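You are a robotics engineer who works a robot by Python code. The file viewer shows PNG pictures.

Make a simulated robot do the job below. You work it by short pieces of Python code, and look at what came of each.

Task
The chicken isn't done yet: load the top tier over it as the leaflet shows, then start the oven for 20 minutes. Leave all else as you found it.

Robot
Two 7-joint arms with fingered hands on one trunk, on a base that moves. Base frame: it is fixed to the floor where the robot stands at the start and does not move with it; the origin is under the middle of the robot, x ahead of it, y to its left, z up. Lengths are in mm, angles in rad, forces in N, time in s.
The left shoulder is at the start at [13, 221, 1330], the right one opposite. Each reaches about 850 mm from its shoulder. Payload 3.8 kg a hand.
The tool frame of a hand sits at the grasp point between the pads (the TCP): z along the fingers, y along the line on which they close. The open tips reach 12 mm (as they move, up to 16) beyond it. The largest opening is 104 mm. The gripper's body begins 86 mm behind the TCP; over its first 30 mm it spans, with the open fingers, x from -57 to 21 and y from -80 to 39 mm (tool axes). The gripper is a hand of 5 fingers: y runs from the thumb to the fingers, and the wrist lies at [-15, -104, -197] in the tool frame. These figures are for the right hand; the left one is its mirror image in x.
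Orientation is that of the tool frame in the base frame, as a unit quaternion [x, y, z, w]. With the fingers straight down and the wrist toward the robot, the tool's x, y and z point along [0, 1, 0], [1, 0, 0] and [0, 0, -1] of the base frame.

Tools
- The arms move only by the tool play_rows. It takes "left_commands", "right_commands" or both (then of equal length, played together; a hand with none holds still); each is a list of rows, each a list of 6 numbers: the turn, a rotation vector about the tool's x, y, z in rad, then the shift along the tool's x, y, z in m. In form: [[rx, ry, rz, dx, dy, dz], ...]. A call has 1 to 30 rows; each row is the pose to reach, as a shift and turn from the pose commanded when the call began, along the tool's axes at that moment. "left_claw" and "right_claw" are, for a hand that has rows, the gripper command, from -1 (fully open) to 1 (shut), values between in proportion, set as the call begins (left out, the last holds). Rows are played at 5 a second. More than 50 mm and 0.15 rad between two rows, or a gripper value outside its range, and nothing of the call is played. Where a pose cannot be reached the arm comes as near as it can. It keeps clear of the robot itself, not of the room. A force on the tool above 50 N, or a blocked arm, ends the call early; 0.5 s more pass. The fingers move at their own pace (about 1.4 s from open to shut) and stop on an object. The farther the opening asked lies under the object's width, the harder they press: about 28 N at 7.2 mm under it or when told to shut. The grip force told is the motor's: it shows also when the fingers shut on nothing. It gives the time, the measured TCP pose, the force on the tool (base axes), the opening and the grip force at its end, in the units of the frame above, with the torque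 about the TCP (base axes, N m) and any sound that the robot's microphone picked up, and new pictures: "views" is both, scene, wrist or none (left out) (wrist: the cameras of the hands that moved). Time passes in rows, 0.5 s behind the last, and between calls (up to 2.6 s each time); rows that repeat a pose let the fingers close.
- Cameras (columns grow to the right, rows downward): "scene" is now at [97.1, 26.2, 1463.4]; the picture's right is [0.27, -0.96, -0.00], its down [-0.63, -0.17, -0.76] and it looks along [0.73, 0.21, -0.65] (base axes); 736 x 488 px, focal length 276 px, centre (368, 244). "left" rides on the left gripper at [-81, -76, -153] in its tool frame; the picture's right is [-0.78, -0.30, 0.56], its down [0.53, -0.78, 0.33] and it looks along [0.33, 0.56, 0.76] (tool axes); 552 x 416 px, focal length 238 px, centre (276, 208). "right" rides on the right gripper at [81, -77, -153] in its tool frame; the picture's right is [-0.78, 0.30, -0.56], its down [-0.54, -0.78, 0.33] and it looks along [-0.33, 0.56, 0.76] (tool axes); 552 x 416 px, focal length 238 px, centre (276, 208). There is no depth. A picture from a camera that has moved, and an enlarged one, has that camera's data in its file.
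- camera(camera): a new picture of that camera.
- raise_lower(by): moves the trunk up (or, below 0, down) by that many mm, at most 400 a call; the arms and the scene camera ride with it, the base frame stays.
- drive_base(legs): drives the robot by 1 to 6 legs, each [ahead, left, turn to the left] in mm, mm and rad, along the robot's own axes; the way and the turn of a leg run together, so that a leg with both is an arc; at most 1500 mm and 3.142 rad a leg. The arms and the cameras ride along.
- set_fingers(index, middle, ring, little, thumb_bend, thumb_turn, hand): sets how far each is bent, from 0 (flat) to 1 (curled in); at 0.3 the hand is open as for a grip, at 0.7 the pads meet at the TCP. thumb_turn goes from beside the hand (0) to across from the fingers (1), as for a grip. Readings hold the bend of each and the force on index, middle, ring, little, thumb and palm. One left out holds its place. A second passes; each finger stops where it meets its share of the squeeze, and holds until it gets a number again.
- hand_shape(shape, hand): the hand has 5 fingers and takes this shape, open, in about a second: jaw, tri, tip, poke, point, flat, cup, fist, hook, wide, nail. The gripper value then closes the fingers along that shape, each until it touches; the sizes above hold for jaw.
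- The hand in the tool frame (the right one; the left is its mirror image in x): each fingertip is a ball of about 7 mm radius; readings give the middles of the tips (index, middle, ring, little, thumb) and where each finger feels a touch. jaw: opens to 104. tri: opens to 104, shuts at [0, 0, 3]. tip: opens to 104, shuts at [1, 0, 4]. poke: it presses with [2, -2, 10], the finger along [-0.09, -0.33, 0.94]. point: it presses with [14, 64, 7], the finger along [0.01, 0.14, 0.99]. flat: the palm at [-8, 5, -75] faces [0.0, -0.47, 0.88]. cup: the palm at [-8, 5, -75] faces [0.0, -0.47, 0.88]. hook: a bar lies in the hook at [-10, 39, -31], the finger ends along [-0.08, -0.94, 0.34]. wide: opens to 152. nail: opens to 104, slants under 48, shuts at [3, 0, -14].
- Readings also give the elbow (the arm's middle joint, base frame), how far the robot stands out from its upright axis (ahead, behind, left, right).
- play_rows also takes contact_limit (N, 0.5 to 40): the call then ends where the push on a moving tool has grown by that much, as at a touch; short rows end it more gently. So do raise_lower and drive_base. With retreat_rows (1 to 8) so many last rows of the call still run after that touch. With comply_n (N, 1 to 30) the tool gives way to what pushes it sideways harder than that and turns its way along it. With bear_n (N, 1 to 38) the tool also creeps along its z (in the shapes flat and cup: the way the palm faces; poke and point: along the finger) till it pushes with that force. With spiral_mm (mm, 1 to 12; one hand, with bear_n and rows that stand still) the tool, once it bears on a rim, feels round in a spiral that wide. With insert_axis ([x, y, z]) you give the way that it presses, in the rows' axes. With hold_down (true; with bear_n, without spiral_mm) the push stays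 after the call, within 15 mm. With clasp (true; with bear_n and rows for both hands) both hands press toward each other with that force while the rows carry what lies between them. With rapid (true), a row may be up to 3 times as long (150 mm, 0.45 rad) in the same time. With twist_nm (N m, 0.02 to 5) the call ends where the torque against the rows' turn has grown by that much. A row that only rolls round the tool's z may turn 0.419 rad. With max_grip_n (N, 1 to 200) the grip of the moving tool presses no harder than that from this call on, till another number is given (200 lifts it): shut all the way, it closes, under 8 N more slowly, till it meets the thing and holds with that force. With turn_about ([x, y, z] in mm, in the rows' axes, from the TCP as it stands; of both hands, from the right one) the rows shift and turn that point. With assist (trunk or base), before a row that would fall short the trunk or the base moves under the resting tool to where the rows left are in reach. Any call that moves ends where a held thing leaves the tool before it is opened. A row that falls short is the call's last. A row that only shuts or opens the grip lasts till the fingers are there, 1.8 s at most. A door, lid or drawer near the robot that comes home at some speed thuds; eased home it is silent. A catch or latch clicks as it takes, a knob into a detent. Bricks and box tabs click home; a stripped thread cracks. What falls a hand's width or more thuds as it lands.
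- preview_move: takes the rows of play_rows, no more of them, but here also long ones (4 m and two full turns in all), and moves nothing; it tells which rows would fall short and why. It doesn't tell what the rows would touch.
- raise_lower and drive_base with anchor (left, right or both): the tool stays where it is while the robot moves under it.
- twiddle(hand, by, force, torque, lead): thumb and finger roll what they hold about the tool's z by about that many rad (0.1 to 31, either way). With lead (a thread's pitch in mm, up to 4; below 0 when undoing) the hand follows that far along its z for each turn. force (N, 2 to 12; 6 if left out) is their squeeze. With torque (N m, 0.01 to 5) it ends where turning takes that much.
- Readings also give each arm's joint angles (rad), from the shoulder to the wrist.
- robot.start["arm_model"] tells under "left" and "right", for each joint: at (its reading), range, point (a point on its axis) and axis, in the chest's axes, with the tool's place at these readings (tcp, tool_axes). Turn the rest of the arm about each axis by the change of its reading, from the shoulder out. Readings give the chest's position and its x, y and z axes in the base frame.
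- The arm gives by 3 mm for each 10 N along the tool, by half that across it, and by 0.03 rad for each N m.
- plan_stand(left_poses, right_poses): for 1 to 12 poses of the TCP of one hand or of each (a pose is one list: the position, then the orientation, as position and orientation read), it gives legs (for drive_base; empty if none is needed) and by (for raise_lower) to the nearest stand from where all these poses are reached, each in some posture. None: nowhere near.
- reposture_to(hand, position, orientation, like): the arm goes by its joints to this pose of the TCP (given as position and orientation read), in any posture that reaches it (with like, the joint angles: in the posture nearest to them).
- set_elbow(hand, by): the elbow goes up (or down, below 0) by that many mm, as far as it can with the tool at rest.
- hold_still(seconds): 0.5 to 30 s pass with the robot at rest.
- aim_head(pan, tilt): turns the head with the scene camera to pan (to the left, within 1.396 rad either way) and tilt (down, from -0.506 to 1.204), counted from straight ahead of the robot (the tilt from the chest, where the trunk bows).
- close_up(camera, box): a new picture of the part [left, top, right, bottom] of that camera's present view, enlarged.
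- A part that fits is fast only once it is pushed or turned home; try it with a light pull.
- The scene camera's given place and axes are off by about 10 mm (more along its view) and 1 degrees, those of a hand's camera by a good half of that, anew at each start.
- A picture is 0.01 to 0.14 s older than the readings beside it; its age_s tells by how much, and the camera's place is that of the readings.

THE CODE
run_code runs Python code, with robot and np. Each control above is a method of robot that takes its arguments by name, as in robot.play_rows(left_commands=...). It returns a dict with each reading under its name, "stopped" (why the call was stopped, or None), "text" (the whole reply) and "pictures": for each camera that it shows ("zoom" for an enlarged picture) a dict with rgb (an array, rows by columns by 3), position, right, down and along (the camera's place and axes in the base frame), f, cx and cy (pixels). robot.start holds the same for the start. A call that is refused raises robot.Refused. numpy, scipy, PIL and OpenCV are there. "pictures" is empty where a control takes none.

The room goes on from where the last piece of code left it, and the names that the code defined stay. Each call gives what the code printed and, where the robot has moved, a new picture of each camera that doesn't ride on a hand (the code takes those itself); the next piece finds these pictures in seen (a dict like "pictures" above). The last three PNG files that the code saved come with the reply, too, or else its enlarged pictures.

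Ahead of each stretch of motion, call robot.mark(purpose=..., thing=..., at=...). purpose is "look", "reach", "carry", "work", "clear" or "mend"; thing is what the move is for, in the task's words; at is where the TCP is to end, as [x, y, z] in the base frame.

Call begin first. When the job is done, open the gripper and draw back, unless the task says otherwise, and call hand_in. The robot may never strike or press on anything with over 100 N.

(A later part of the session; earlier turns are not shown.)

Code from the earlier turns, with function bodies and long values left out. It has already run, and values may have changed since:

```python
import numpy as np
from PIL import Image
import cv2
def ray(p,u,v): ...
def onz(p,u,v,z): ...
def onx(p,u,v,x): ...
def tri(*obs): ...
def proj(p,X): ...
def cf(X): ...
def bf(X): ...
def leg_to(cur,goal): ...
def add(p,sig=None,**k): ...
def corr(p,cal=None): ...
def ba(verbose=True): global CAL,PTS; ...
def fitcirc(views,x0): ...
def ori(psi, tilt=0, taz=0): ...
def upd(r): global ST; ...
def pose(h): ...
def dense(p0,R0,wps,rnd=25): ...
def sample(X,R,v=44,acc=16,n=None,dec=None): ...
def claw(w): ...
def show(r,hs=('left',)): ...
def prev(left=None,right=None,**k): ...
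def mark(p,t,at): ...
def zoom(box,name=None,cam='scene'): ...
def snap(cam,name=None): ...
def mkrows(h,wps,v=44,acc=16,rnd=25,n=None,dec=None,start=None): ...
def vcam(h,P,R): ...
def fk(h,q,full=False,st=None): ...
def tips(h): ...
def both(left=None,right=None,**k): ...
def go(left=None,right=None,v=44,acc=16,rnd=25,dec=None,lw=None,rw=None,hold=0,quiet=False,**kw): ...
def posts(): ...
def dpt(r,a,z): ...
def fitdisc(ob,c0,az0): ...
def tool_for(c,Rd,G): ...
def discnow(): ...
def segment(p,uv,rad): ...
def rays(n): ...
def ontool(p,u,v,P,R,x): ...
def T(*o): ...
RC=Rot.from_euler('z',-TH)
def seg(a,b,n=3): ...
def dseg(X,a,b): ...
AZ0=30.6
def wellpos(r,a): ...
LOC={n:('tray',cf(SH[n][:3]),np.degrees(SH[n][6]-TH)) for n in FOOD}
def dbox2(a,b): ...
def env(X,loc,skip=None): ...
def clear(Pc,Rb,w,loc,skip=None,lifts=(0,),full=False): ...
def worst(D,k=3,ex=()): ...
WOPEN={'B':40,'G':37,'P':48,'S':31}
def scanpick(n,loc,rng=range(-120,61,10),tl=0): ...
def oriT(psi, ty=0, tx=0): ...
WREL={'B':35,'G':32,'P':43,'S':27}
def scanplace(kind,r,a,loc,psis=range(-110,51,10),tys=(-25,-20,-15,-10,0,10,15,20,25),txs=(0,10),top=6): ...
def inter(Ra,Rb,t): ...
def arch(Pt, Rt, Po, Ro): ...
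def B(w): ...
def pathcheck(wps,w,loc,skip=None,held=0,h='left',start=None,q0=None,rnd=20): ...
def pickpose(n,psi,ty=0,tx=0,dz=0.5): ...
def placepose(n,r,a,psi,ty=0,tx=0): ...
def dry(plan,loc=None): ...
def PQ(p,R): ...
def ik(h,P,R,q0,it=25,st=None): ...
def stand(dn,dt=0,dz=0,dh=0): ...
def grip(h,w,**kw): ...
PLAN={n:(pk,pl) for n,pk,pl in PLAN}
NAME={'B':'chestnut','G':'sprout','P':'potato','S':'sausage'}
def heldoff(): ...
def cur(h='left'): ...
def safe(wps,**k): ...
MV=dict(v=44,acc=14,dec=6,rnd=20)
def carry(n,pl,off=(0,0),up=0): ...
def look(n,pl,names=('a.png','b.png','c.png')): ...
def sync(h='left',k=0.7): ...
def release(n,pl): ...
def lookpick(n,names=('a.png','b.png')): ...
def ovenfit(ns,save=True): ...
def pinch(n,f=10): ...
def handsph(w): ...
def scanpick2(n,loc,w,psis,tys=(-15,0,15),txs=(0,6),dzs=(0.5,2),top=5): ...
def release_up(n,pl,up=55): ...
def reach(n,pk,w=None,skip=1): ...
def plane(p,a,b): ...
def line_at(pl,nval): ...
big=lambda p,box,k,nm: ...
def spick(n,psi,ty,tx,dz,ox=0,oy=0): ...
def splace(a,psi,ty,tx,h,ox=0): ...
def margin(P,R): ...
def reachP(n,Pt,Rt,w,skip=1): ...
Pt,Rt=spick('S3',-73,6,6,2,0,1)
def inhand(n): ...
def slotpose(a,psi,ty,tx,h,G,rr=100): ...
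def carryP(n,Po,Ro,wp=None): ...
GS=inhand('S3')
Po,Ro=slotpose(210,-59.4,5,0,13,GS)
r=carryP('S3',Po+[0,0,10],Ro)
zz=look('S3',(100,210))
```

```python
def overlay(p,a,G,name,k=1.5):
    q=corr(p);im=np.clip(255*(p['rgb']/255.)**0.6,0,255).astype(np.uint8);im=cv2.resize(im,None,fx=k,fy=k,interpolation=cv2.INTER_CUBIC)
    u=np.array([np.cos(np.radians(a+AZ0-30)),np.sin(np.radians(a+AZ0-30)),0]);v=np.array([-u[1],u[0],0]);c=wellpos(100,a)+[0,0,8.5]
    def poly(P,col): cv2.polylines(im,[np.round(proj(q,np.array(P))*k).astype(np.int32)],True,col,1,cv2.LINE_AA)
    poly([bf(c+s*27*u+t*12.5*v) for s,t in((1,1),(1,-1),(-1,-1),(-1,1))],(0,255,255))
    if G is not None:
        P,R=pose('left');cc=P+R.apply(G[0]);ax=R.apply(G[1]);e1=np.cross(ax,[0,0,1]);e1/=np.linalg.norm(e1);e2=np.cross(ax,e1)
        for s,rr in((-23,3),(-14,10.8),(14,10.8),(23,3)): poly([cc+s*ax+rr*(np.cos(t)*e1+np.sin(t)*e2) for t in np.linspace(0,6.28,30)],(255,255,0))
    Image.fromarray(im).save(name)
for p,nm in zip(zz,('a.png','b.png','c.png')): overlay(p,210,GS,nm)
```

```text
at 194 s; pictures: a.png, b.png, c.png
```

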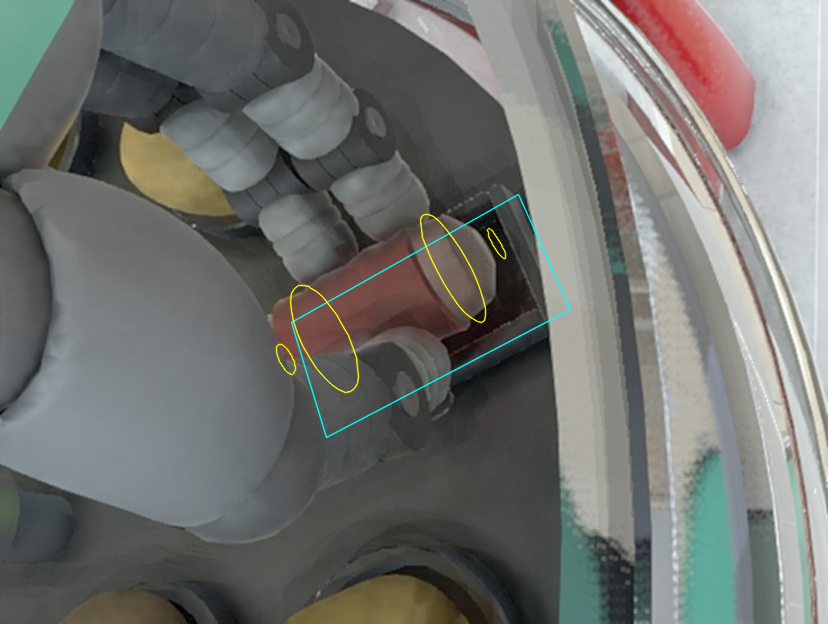

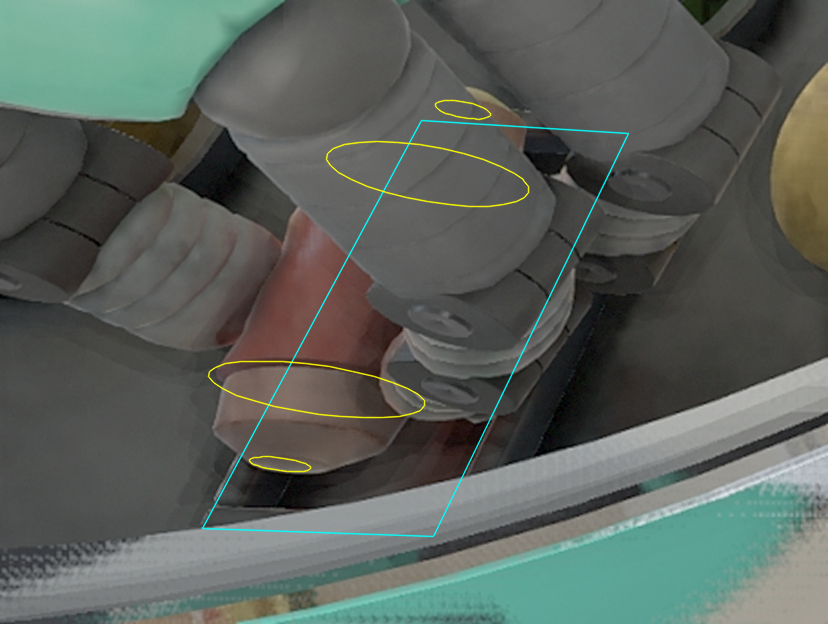

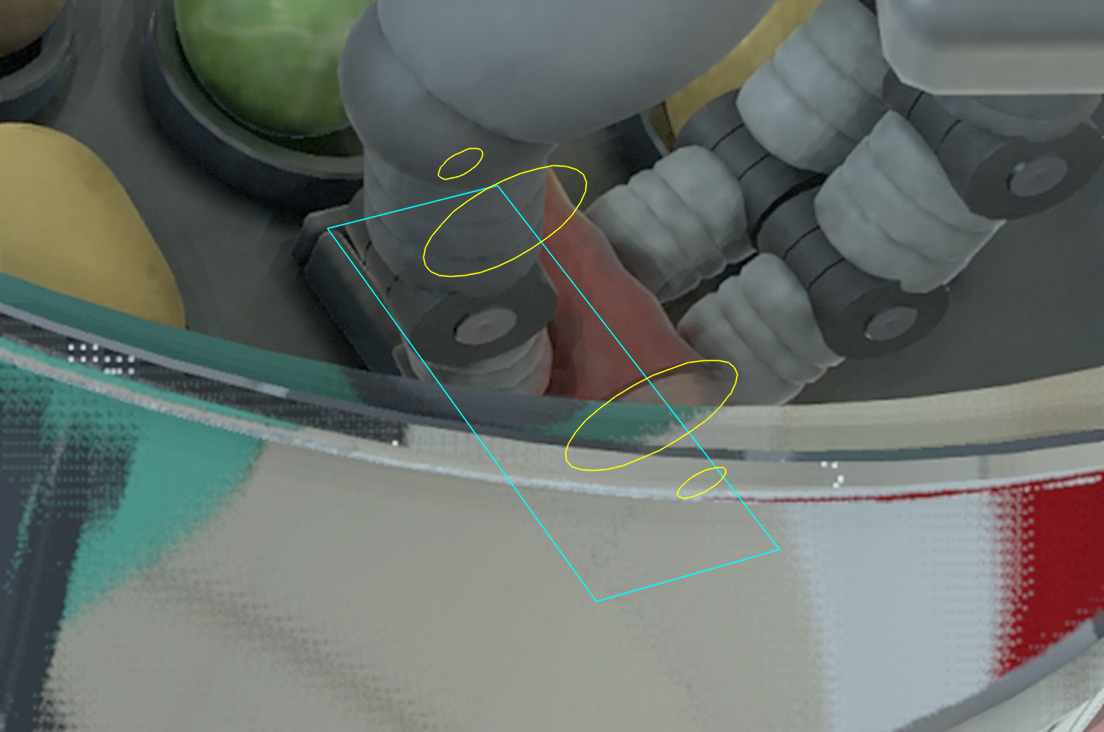

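```python
mark('carry','sausage into its slot on the top tier',bf(Po))
r=go(left=B([(Po+[0,0,0.5],Ro)]),v=4,acc=4,contact_limit=3);zz=look('S3',(100,210),('a.png','b.png',None))
```

```text
left err [-0.1 -1.4  1.6] ang 0.003
t 195.1 stopped: stopped in row 3 (left hand): the force on the tool changed by as much as was asked; the commanded pose now lies on the row's line, as far along as the tool got
left cf [ 583.9  560.1 1106.8] psi -59.5 tilt 4.9 F [-0.1, 0.1, 1.6] T [-0.02, -0.03, -0.01] w 16.3 ff [3.2, 6.1, 0.0, 0.1, 8.8, 0.0] elb [ 481.5  985.7 1350.7] q [1.665, 0.435, -1.733, 1.859, 1.391, -0.806, 0.504]
  > left_touch: [[-7.9, 10.3, 6.1], [8.8, 10.2, 5.9], -, -, [0.2, -10.5, 3.0]]
at 195 s; pictures: scene, a.png, b.png
```

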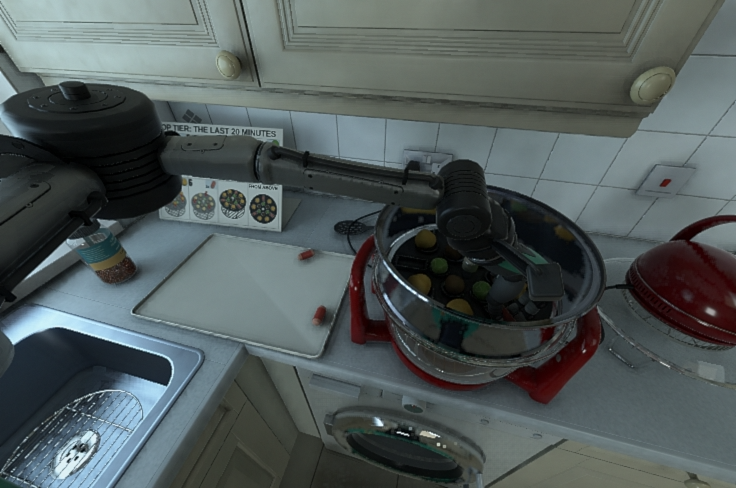

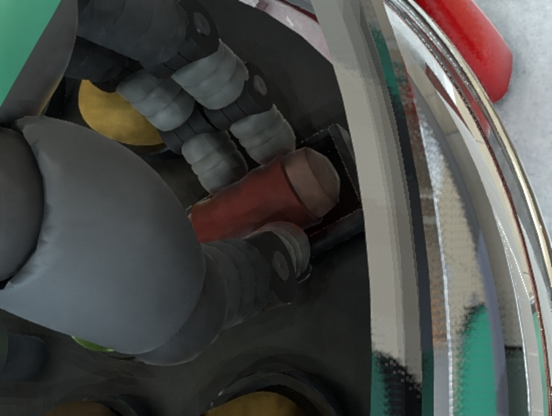

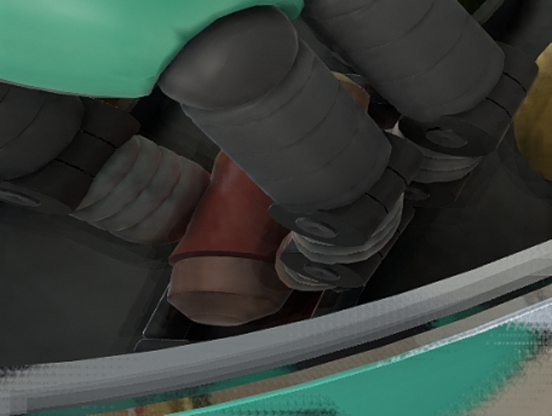

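```python
WREL['S']=29
release('S3',(100,210))
Pt,Rt=spick('S2',-88,-8,2,1.3,3,0)
r=reachP('S2',Pt,Rt,29);lookpick('S2',('a.png',None));zoom([55,250,115,295],'b.png','right');zoom([385,215,565,335],'c.png');
```

```text
grip None w 29.2 ff [0.0, 0.0, 0.0, 0.0, 0.0, 0.0] F [-0.7, 0.1, 0.2] []
   near: rim 2.7 P4 4.8 S3 4.9 | far: ring 23.0 hand 30.1 ck 86.7 | ik 0.4 margin j4 0.53
left err [ 1.1  0.4 -1.1] ang 0.006
t 201.4 stopped: None
left cf [621.5 892.7 928. ] psi -88.5 tilt 8.3 F [-0.9, -0.7, 0.2] T [-0.01, -0.03, -0.01] w 29.2 ff [0.0, 0.0, 0.0, 0.1, 0.0, 0.1] elb [ 341.6 1133.8 1264.8] q [1.155, 1.124, -1.634, 1.628, 2.079, -0.764, -1.475]
at 201 s; pictures: scene, a.png, b.png, c.png
```

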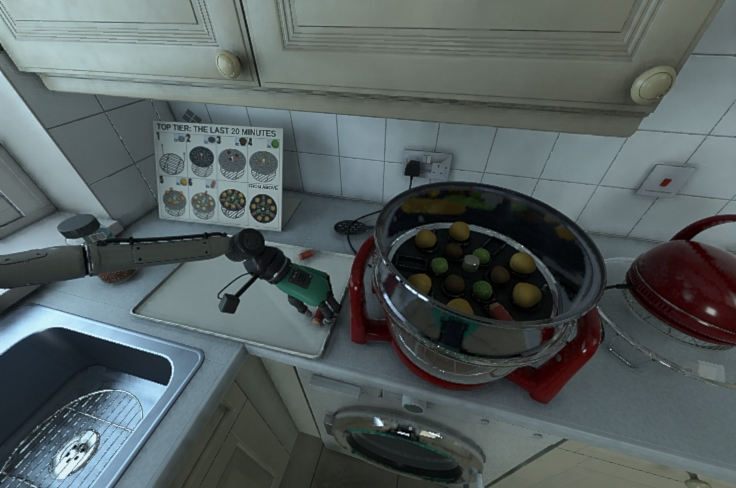

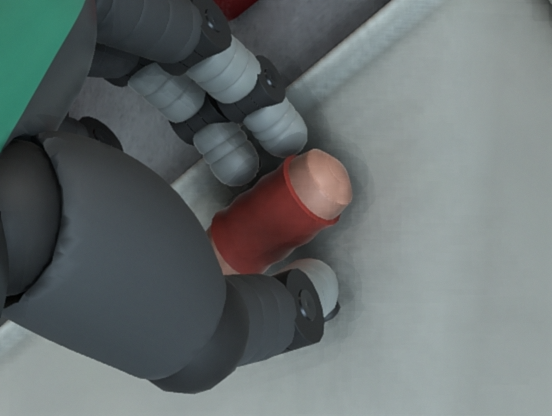

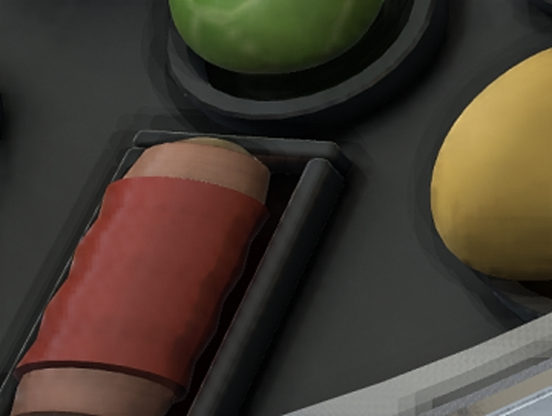

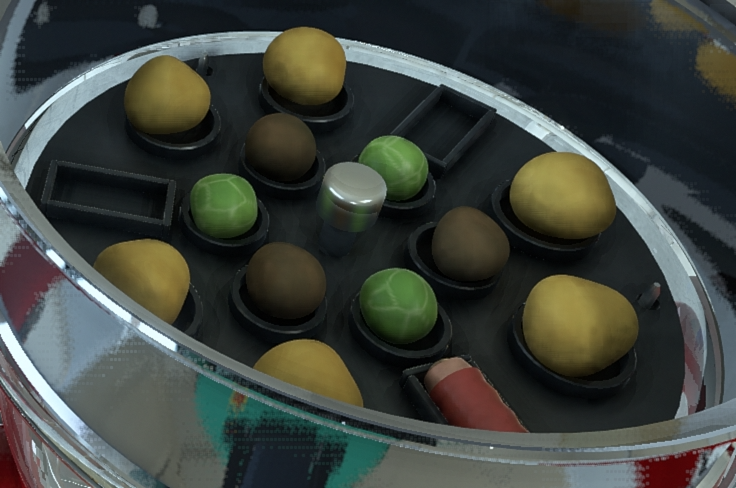

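```python
def seated(a):
    P,R=pose('left');az=np.radians(a+AZ0-30)
    return R.inv().apply(bf(wellpos(100,a)+[0,0,10.6])-P),R.inv().apply(bf([np.cos(az),np.sin(az),0]))
overlay(zoom([45,250,125,310],None,'right'),210,seated(210),'b.png');overlay(zoom([470,290,530,330]),210,seated(210),'c.png',1)
r=pinch('S2');print(r['left_fingertips']);GS=inhand('S2');print(GS[0],GS[1].round(3).tolist());zs=lookpick('S2',(None,None));overlay(zs[0],90,GS,'a.png')
```

```text
grip None w 15.6 ff [4.9, 4.5, 0.0, 0.0, 9.3, 0.0] F [-0.5, -0.7, -0.6] ['left_touch: [[-8.8, 9.1, 4.4], [9.0, 10.3, 3.0], -, -, [-0.5, -11.7, 2.6]]']
off [0. 1.] 10.5
[[-9.2, 14.8, 5.2], [8.5, 15.3, 3.5], [24.9, -6.8, -60.3], [36.3, -8.1, -67.1], [0.3, -15.7, 2.2]]
[1.8 0.4 3.7] [0.99, -0.005, 0.139]
at 203 s; pictures: scene, b.png, c.png, a.png
```

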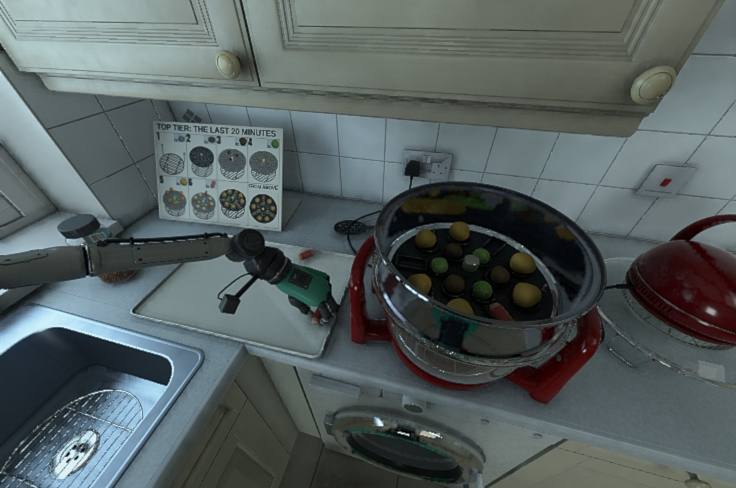

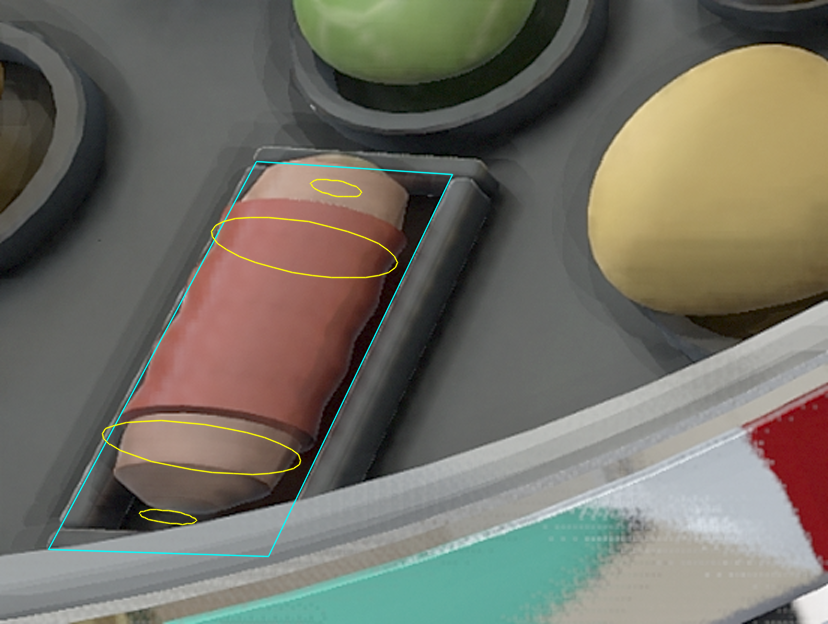

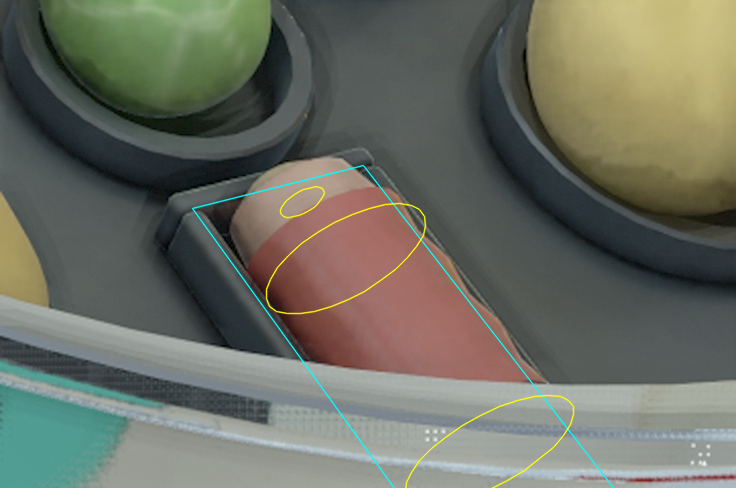

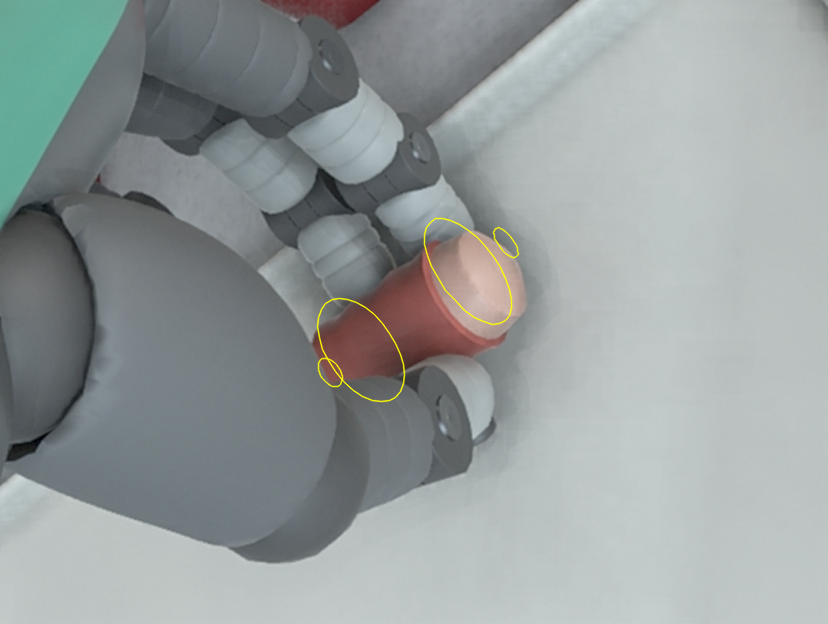

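```python
za=zoom([235,195,325,265],'a.png','left');zb=zoom([295,295,345,335],'b.png');overlay(zb,90,GS,'c.png',1)
```

```text
at 203 s; pictures: a.png, b.png, c.png
```

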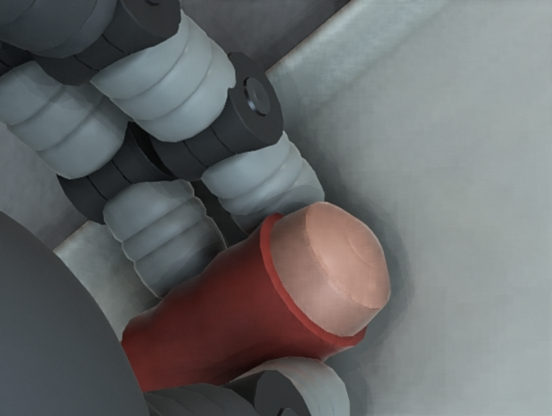

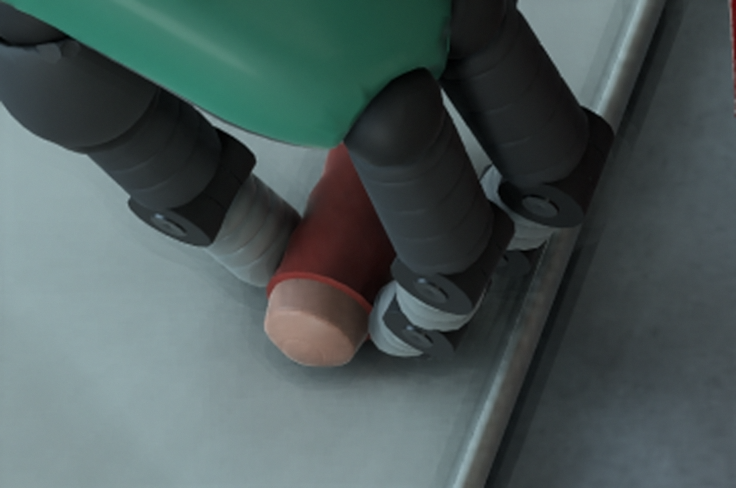

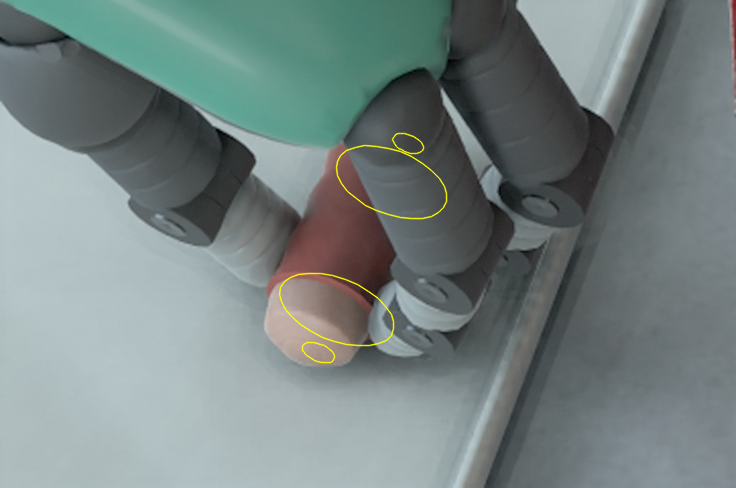

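```python
GS=(GS[0]+[0,-0.8,0],GS[1])
Po,Ro=slotpose(90,0.6,-14,2,17,GS)
r=carryP('S2',Po+[0,0,9],Ro);zz=look('S2',(100,90))
for p,nm in zip(zz,('a.png','b.png','c.png')): overlay(p,90,GS,nm,1.3)
```

```text
psi 0.3 pitch 6.0
   near: rim 6.9 wells 7.2 P6 7.5 | far: ring 7.9 hand 33.5 cup 84.3 | ik 0.5 margin j6 0.20
left err [-0.   0.8  1.2] ang 0.002
t 207.5 stopped: None
left cf [ 669.7  711.4 1115.5] psi 0.2 tilt 14.1 F [-0.4, -0.1, 0.6] T [0.0, -0.04, 0.02] w 15.4 ff [4.7, 4.3, 0.0, 0.1, 9.0, 0.1] elb [ 474.9  993.  1348.3] q [1.677, 0.475, -1.728, 1.888, 0.906, -1.555, 1.382]
  > left_touch: [[-9.7, 8.9, 4.6], [8.6, 10.4, 3.3], -, -, [-0.5, -11.3, 2.6]]
at 208 s; pictures: scene, a.png, b.png, c.png
```

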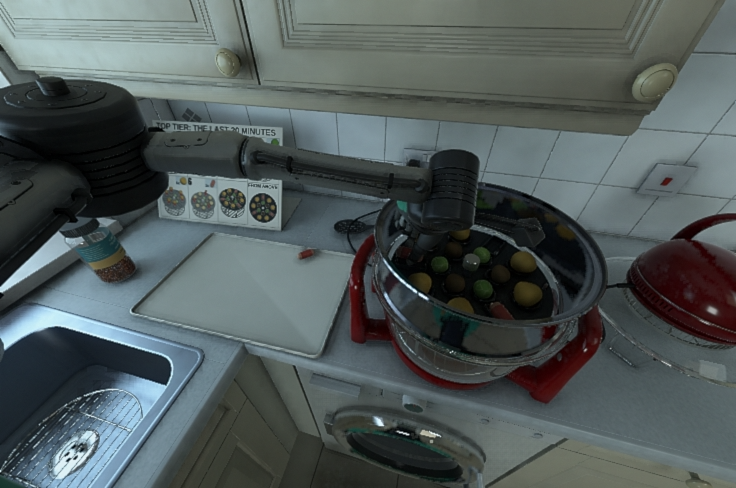

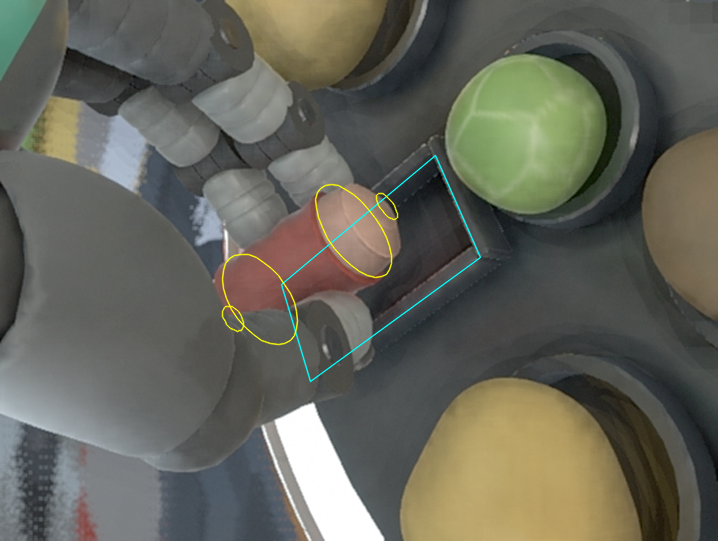

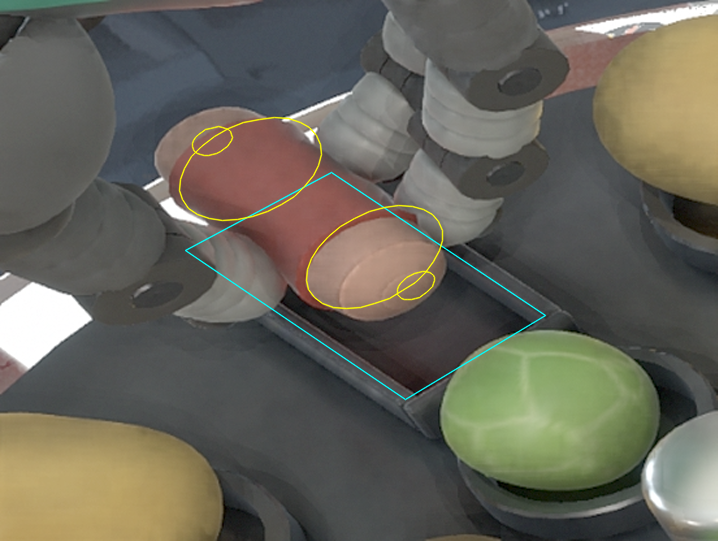

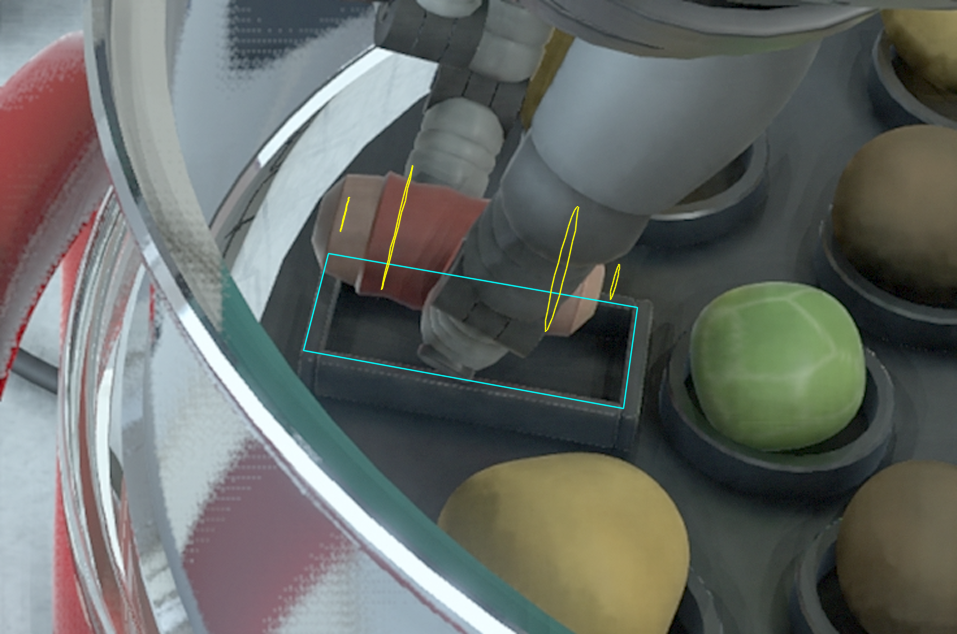

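```python
GS=(GS[0]+pose('left')[1].inv().apply(bf([-1.8,4.0,0])),GS[1]);print(GS[0])
Po,Ro=slotpose(90,0.6,-13,2,16,GS)
mark('carry','sausage into its slot on the top tier',bf(Po))
r=go(left=B([(Po+[0,0,6],Ro),(Po,Ro)]),v=3.5,acc=4,rnd=1.5,contact_limit=3);zz=look('S2',(100,90))
for p,nm in zip(zz,('a.png','b.png','c.png')): overlay(p,90,GS,nm,1.3)
```

```text
[ 5.7 -2.2  4.6]
psi 0.4 pitch 5.0
left err [1.2 0.7 1.8] ang 0.005
t 208.9 stopped: None
left cf [ 672.7  707.4 1106.2] psi 0.2 tilt 13.4 F [-1.0, 1.3, 2.9] T [-0.02, 0.0, -0.02] w 15.4 ff [6.9, 4.2, 0.0, 0.0, 9.8, 0.0] elb [ 477.5  992.6 1342.5] q [1.656, 0.466, -1.735, 1.873, 0.883, -1.536, 1.396]
  > left_touch: [[-9.4, 9.6, 5.7], [8.5, 10.1, 4.0], -, -, [-0.9, -10.9, 3.5]]
at 209 s; pictures: scene, a.png, b.png, c.png
```

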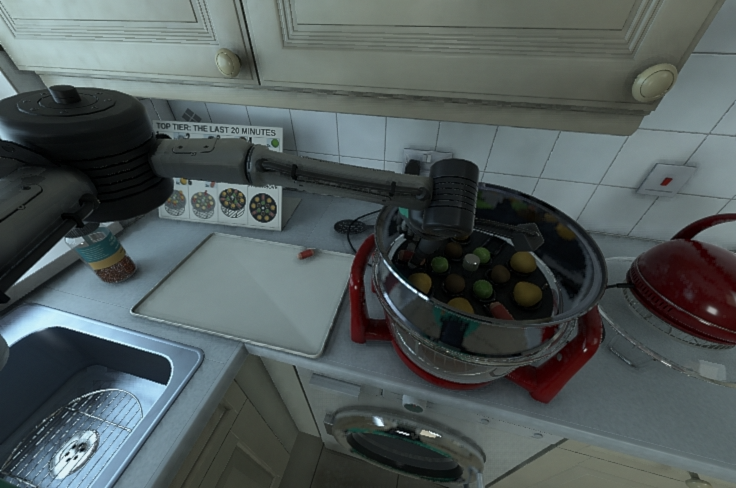

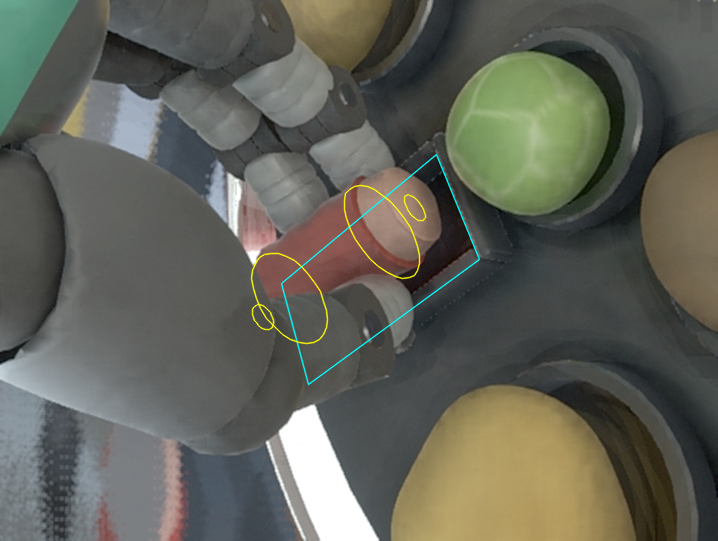

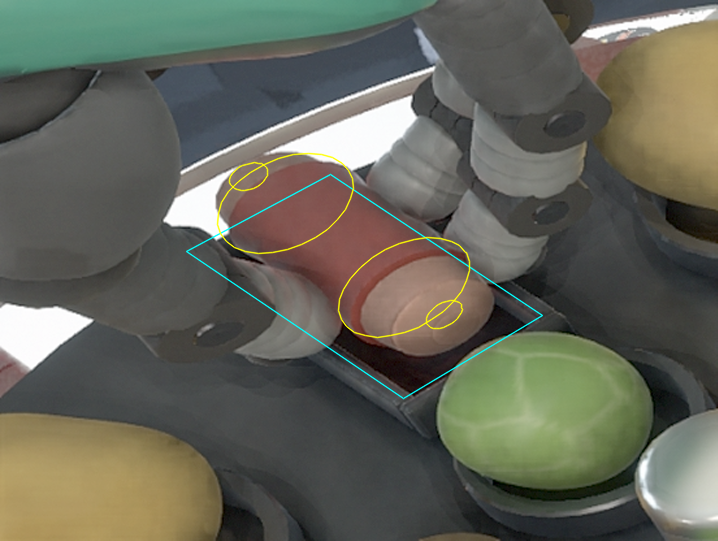

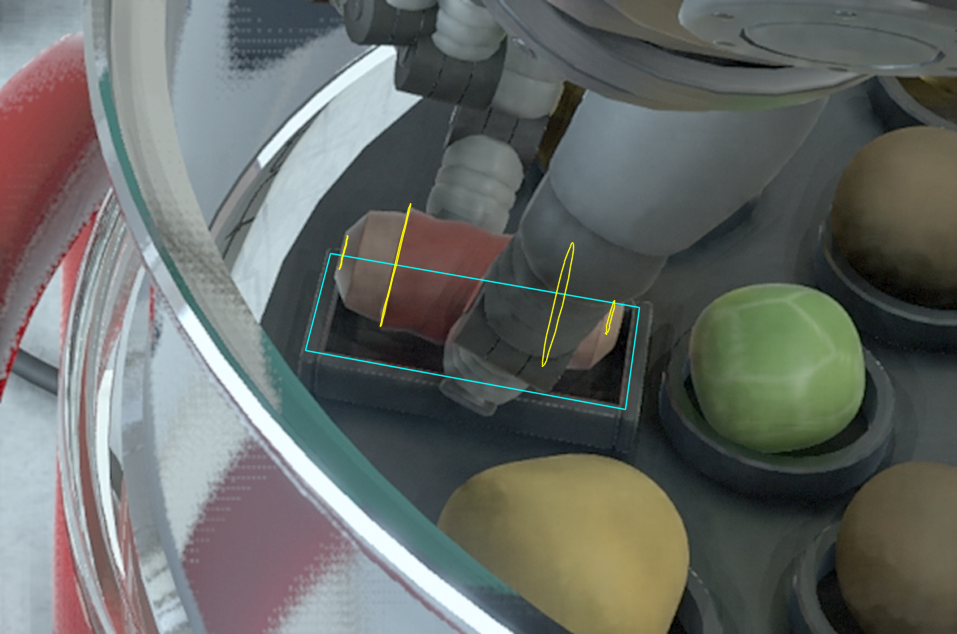

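```python
WREL['S']=28
release('S2',(100,90))
Pt,Rt=spick('S1',46,10,5,2,0,0.5)
r=reachP('S1',Pt+[0,0,14],Rt,28);zs=lookpick('S1',(None,None));G_=inhand('S1')
overlay(zs[0],90,G_,'a.png');overlay(zs[1],90,G_,'b.png',1);zoom([385,215,565,335],'c.png');
```

```text
grip None w 26.1 ff [0.0, 0.0, 0.0, 0.0, 0.1, 0.1] F [-0.6, 0.0, 0.7] []
   near: P6 -1.5 wells 2.2 S2 2.9 | far: ring 10.6 hand 60.2 cup 75.2 | ik 0.4 margin j6 0.20
left err [1.6 0.1 1.2] ang 0.007
t 215.0 stopped: None
left cf [ 796.8 1002.7  945.1] psi 46.1 tilt 11.2 F [0.3, 0.2, 0.2] T [0.01, 0.0, -0.02] w 25.9 ff [0.0, 0.0, 0.1, 0.1, 0.0, 0.1] elb [ 410.9 1083.8 1264.3] q [1.307, 0.838, -1.763, 1.361, 0.616, -0.993, 1.847]
at 215 s; pictures: scene, a.png, b.png, c.png
```

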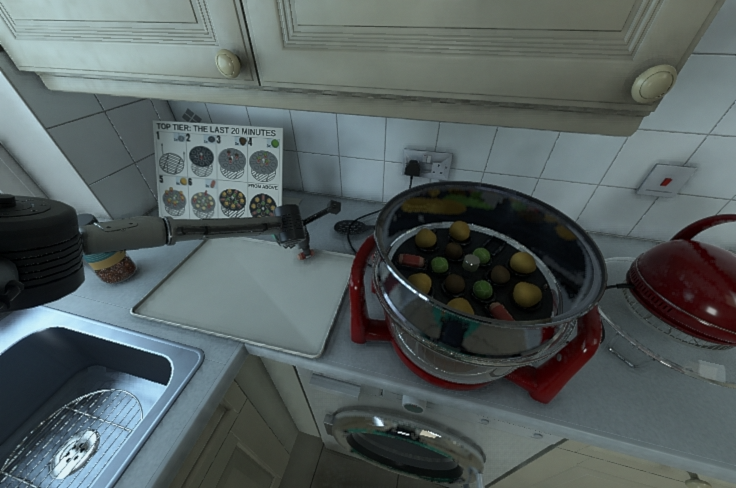

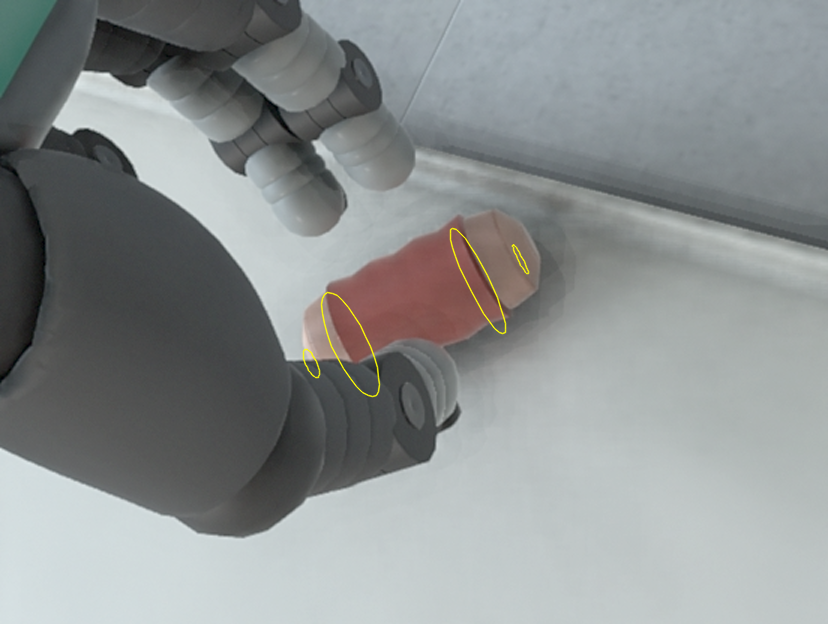

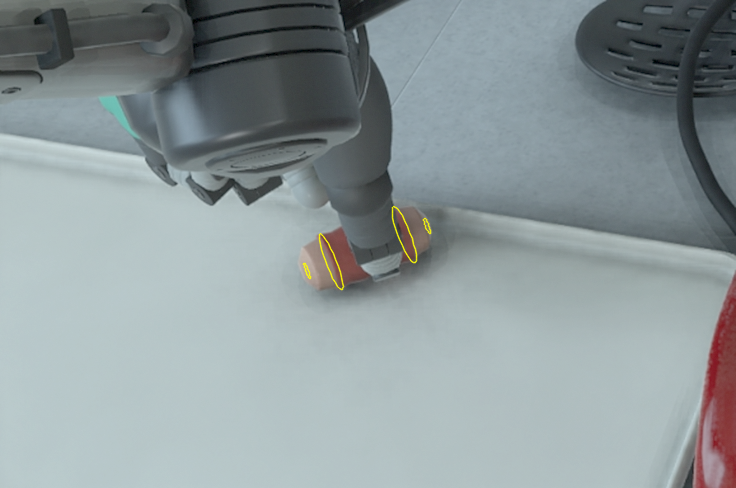

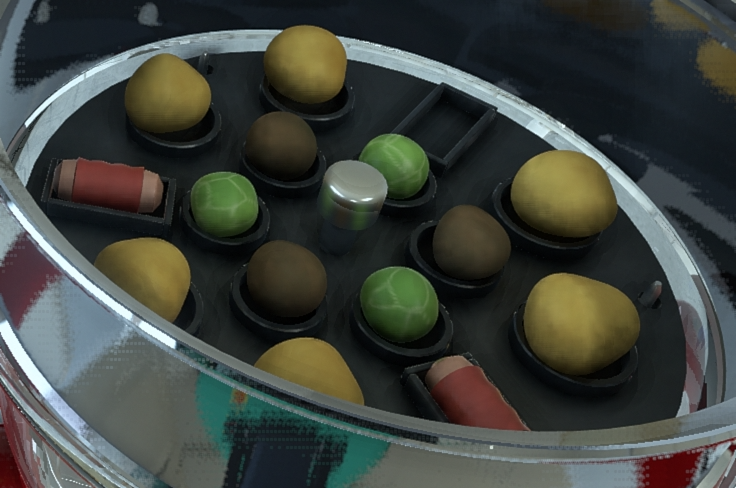

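```python
LOC['S1']=('tray',LOC['S1'][1]+[0.8,0.6,0],LOC['S1'][2])
Pt,Rt=spick('S1',46,10,5,1.7,0,0)
mark('reach','sausage on the baking tray',bf(Pt))
r=go(left=B([(Pt,Rt)]),v=5,acc=5,contact_limit=3)
r=pinch('S1');print(r['left_fingertips']);GS=inhand('S1');print(GS[0],GS[1].round(3).tolist());zs=lookpick('S1',(None,None));overlay(zs[0],90,GS,'a.png');overlay(zs[1],90,GS,'b.png',1)
for ty,tx in((18,0),(20,2),(22,0)):
    Po,Ro=slotpose(330,60.6,ty,tx,17,GS);w=B(arch(*cur(),Po+[0,0,9],Ro)[1:]);pathcheck(w,18,LOC,'S1',held=10);print(safe(w,**MV))
```

```text
left err [-0.6  0.3 -1.2] ang 0.006
t 216.2 stopped: None
left cf [ 795.8 1003.9  928.4] psi 46.7 tilt 11.4 F [0.0, 0.1, 0.8] T [0.01, 0.02, -0.01] w 26.2 ff [0.1, 0.0, 0.0, 0.1, 0.3, 0.1] elb [ 409.9 1078.7 1256.2] q [1.272, 0.815, -1.759, 1.321, 0.597, -0.967, 1.871]
  > left_touch: [-, -, -, -, [5.8, -23.4, 12.0]]
grip None w 14.1 ff [4.9, 4.7, 0.0, 0.0, 9.7, 0.0] F [0.5, 0.0, 1.1] ['left_touch: [[-9.2, 9.9, 3.8], [9.0, 9.0, 3.6], -, -, [0.3, -10.6, 2.7]]']
off [-1.5  0.4] 9.9
[[-9.4, 14.8, 3.4], [8.5, 13.4, 3.8], [24.8, -7.3, -60.8], [35.9, -7.1, -65.8], [0.0, -16.0, 3.3]]
[-0.6  0.3  4.2] [0.984, 0.008, -0.178]
psi 61.1 pitch -7.8
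   near: rim 4.1 wells 8.0 P1 13.4 | far: ck 8.5 cup 24.9 ring 31.1 | ik 0.5 margin j6 0.05
True
psi 61.1 pitch -9.8
   near: rim 4.1 wells 8.0 P1 12.1 | far: ck 16.1 ring 31.3 cup 34.5 | ik 0.5 margin j6 0.04
True
psi 61.1 pitch -11.8
   near: rim 4.1 wells 7.9 P1 12.6 | far: ck 22.5 ring 31.4 cup 36.4 | ik 0.5 margin j6 0.05
True
at 217 s; pictures: scene, a.png, b.png
```

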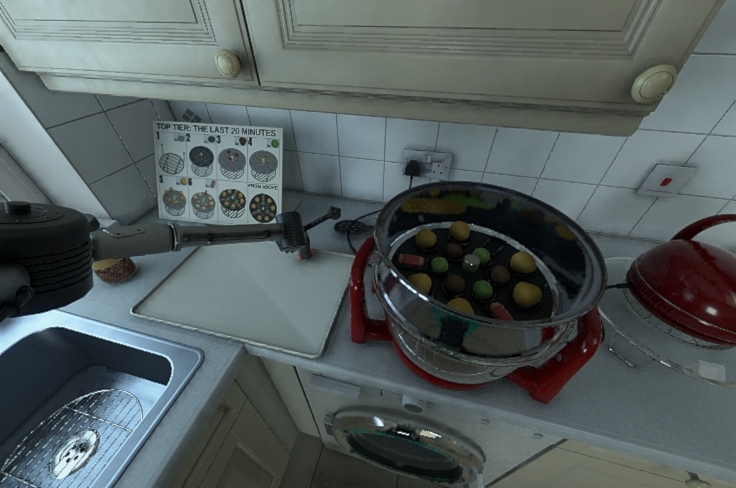

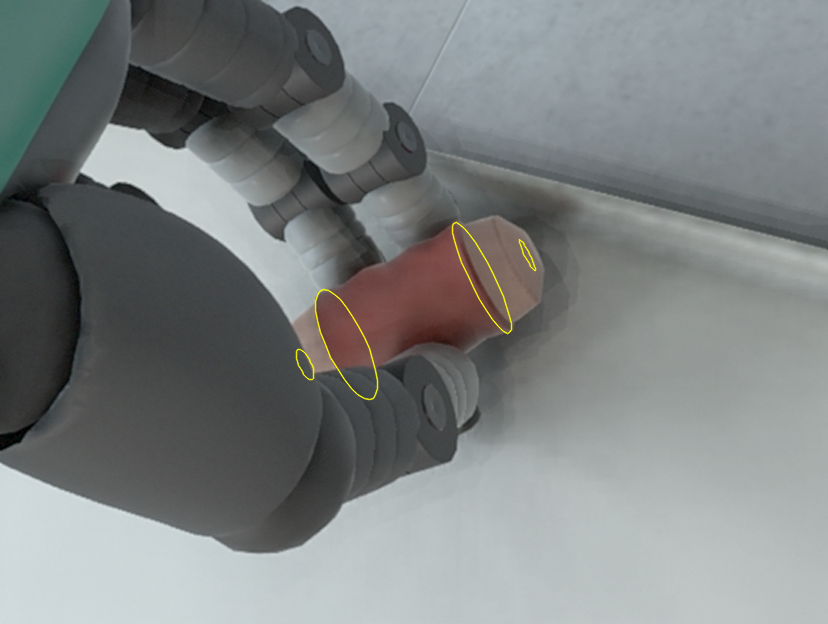

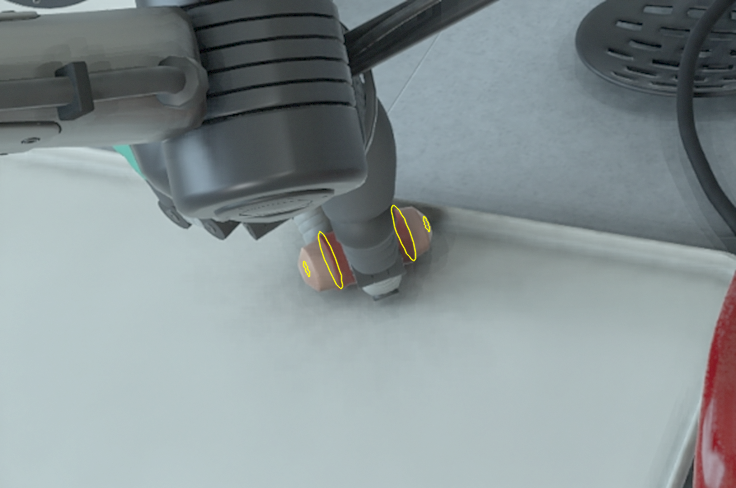

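```python
GS=(GS[0]+[0,-0.8,0],GS[1])
Po,Ro=slotpose(330,60.6,20,2,17,GS);Ph=Po+[0,0,9];p0,R0_=cur()
def way(Ph,Ro,p0,R0_):
    return [(p0+[0,0,70],R0_),(np.array([690,990,1130]),oriT(35,10,12)),(np.array([665,850,1225]),oriT(35,15,15)),(np.array([675,640,1222]),oriT(52,20,8)),(np.array([722,590,1165]),Ro),(Ph+[-6,3,22],Ro),(Ph,Ro)]
wp=way(Ph,Ro,p0,R0_);_,D=pathcheck(B(wp),18,LOC,'S1',held=10);print(len(both(left=B(wp),**MV)['left_commands']))
if D['ck']>15:
    r=carryP('S1',Ph,Ro,wp);zz=look('S1',(100,330))
    for p,nm in zip(zz,('a.png','b.png','c.png')): overlay(p,330,GS,nm,1.3)
```

```text
psi 61.1 pitch -9.8
   near: rim 4.1 wells 8.0 P1 12.7 | far: ck 25.5 ring 26.1 cup 35.8 | ik 0.5 margin j6 0.02
23
   near: rim 4.1 wells 8.0 P1 12.7 | far: ck 25.5 ring 26.1 cup 35.8 | ik 0.5 margin j6 0.02
left err [ 0.8 -0.4  1.5] ang 0.003
t 222.5 stopped: None
left cf [ 756.7  565.1 1116.4] psi 61.5 tilt 20.2 F [0.4, -0.8, -0.1] T [0.04, -0.01, 0.01] w 14.1 ff [4.8, 4.8, 0.0, 0.0, 9.6, 0.0] elb [ 484.   798.7 1322.7] q [1.546, -0.204, -1.66, 0.983, 0.864, -1.693, 2.36]
  > left_touch: [[-8.7, 9.6, 4.4], [8.5, 9.0, 3.7], -, -, [0.0, -11.3, 3.0]]
at 222 s; pictures: scene, a.png, b.png, c.png
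```

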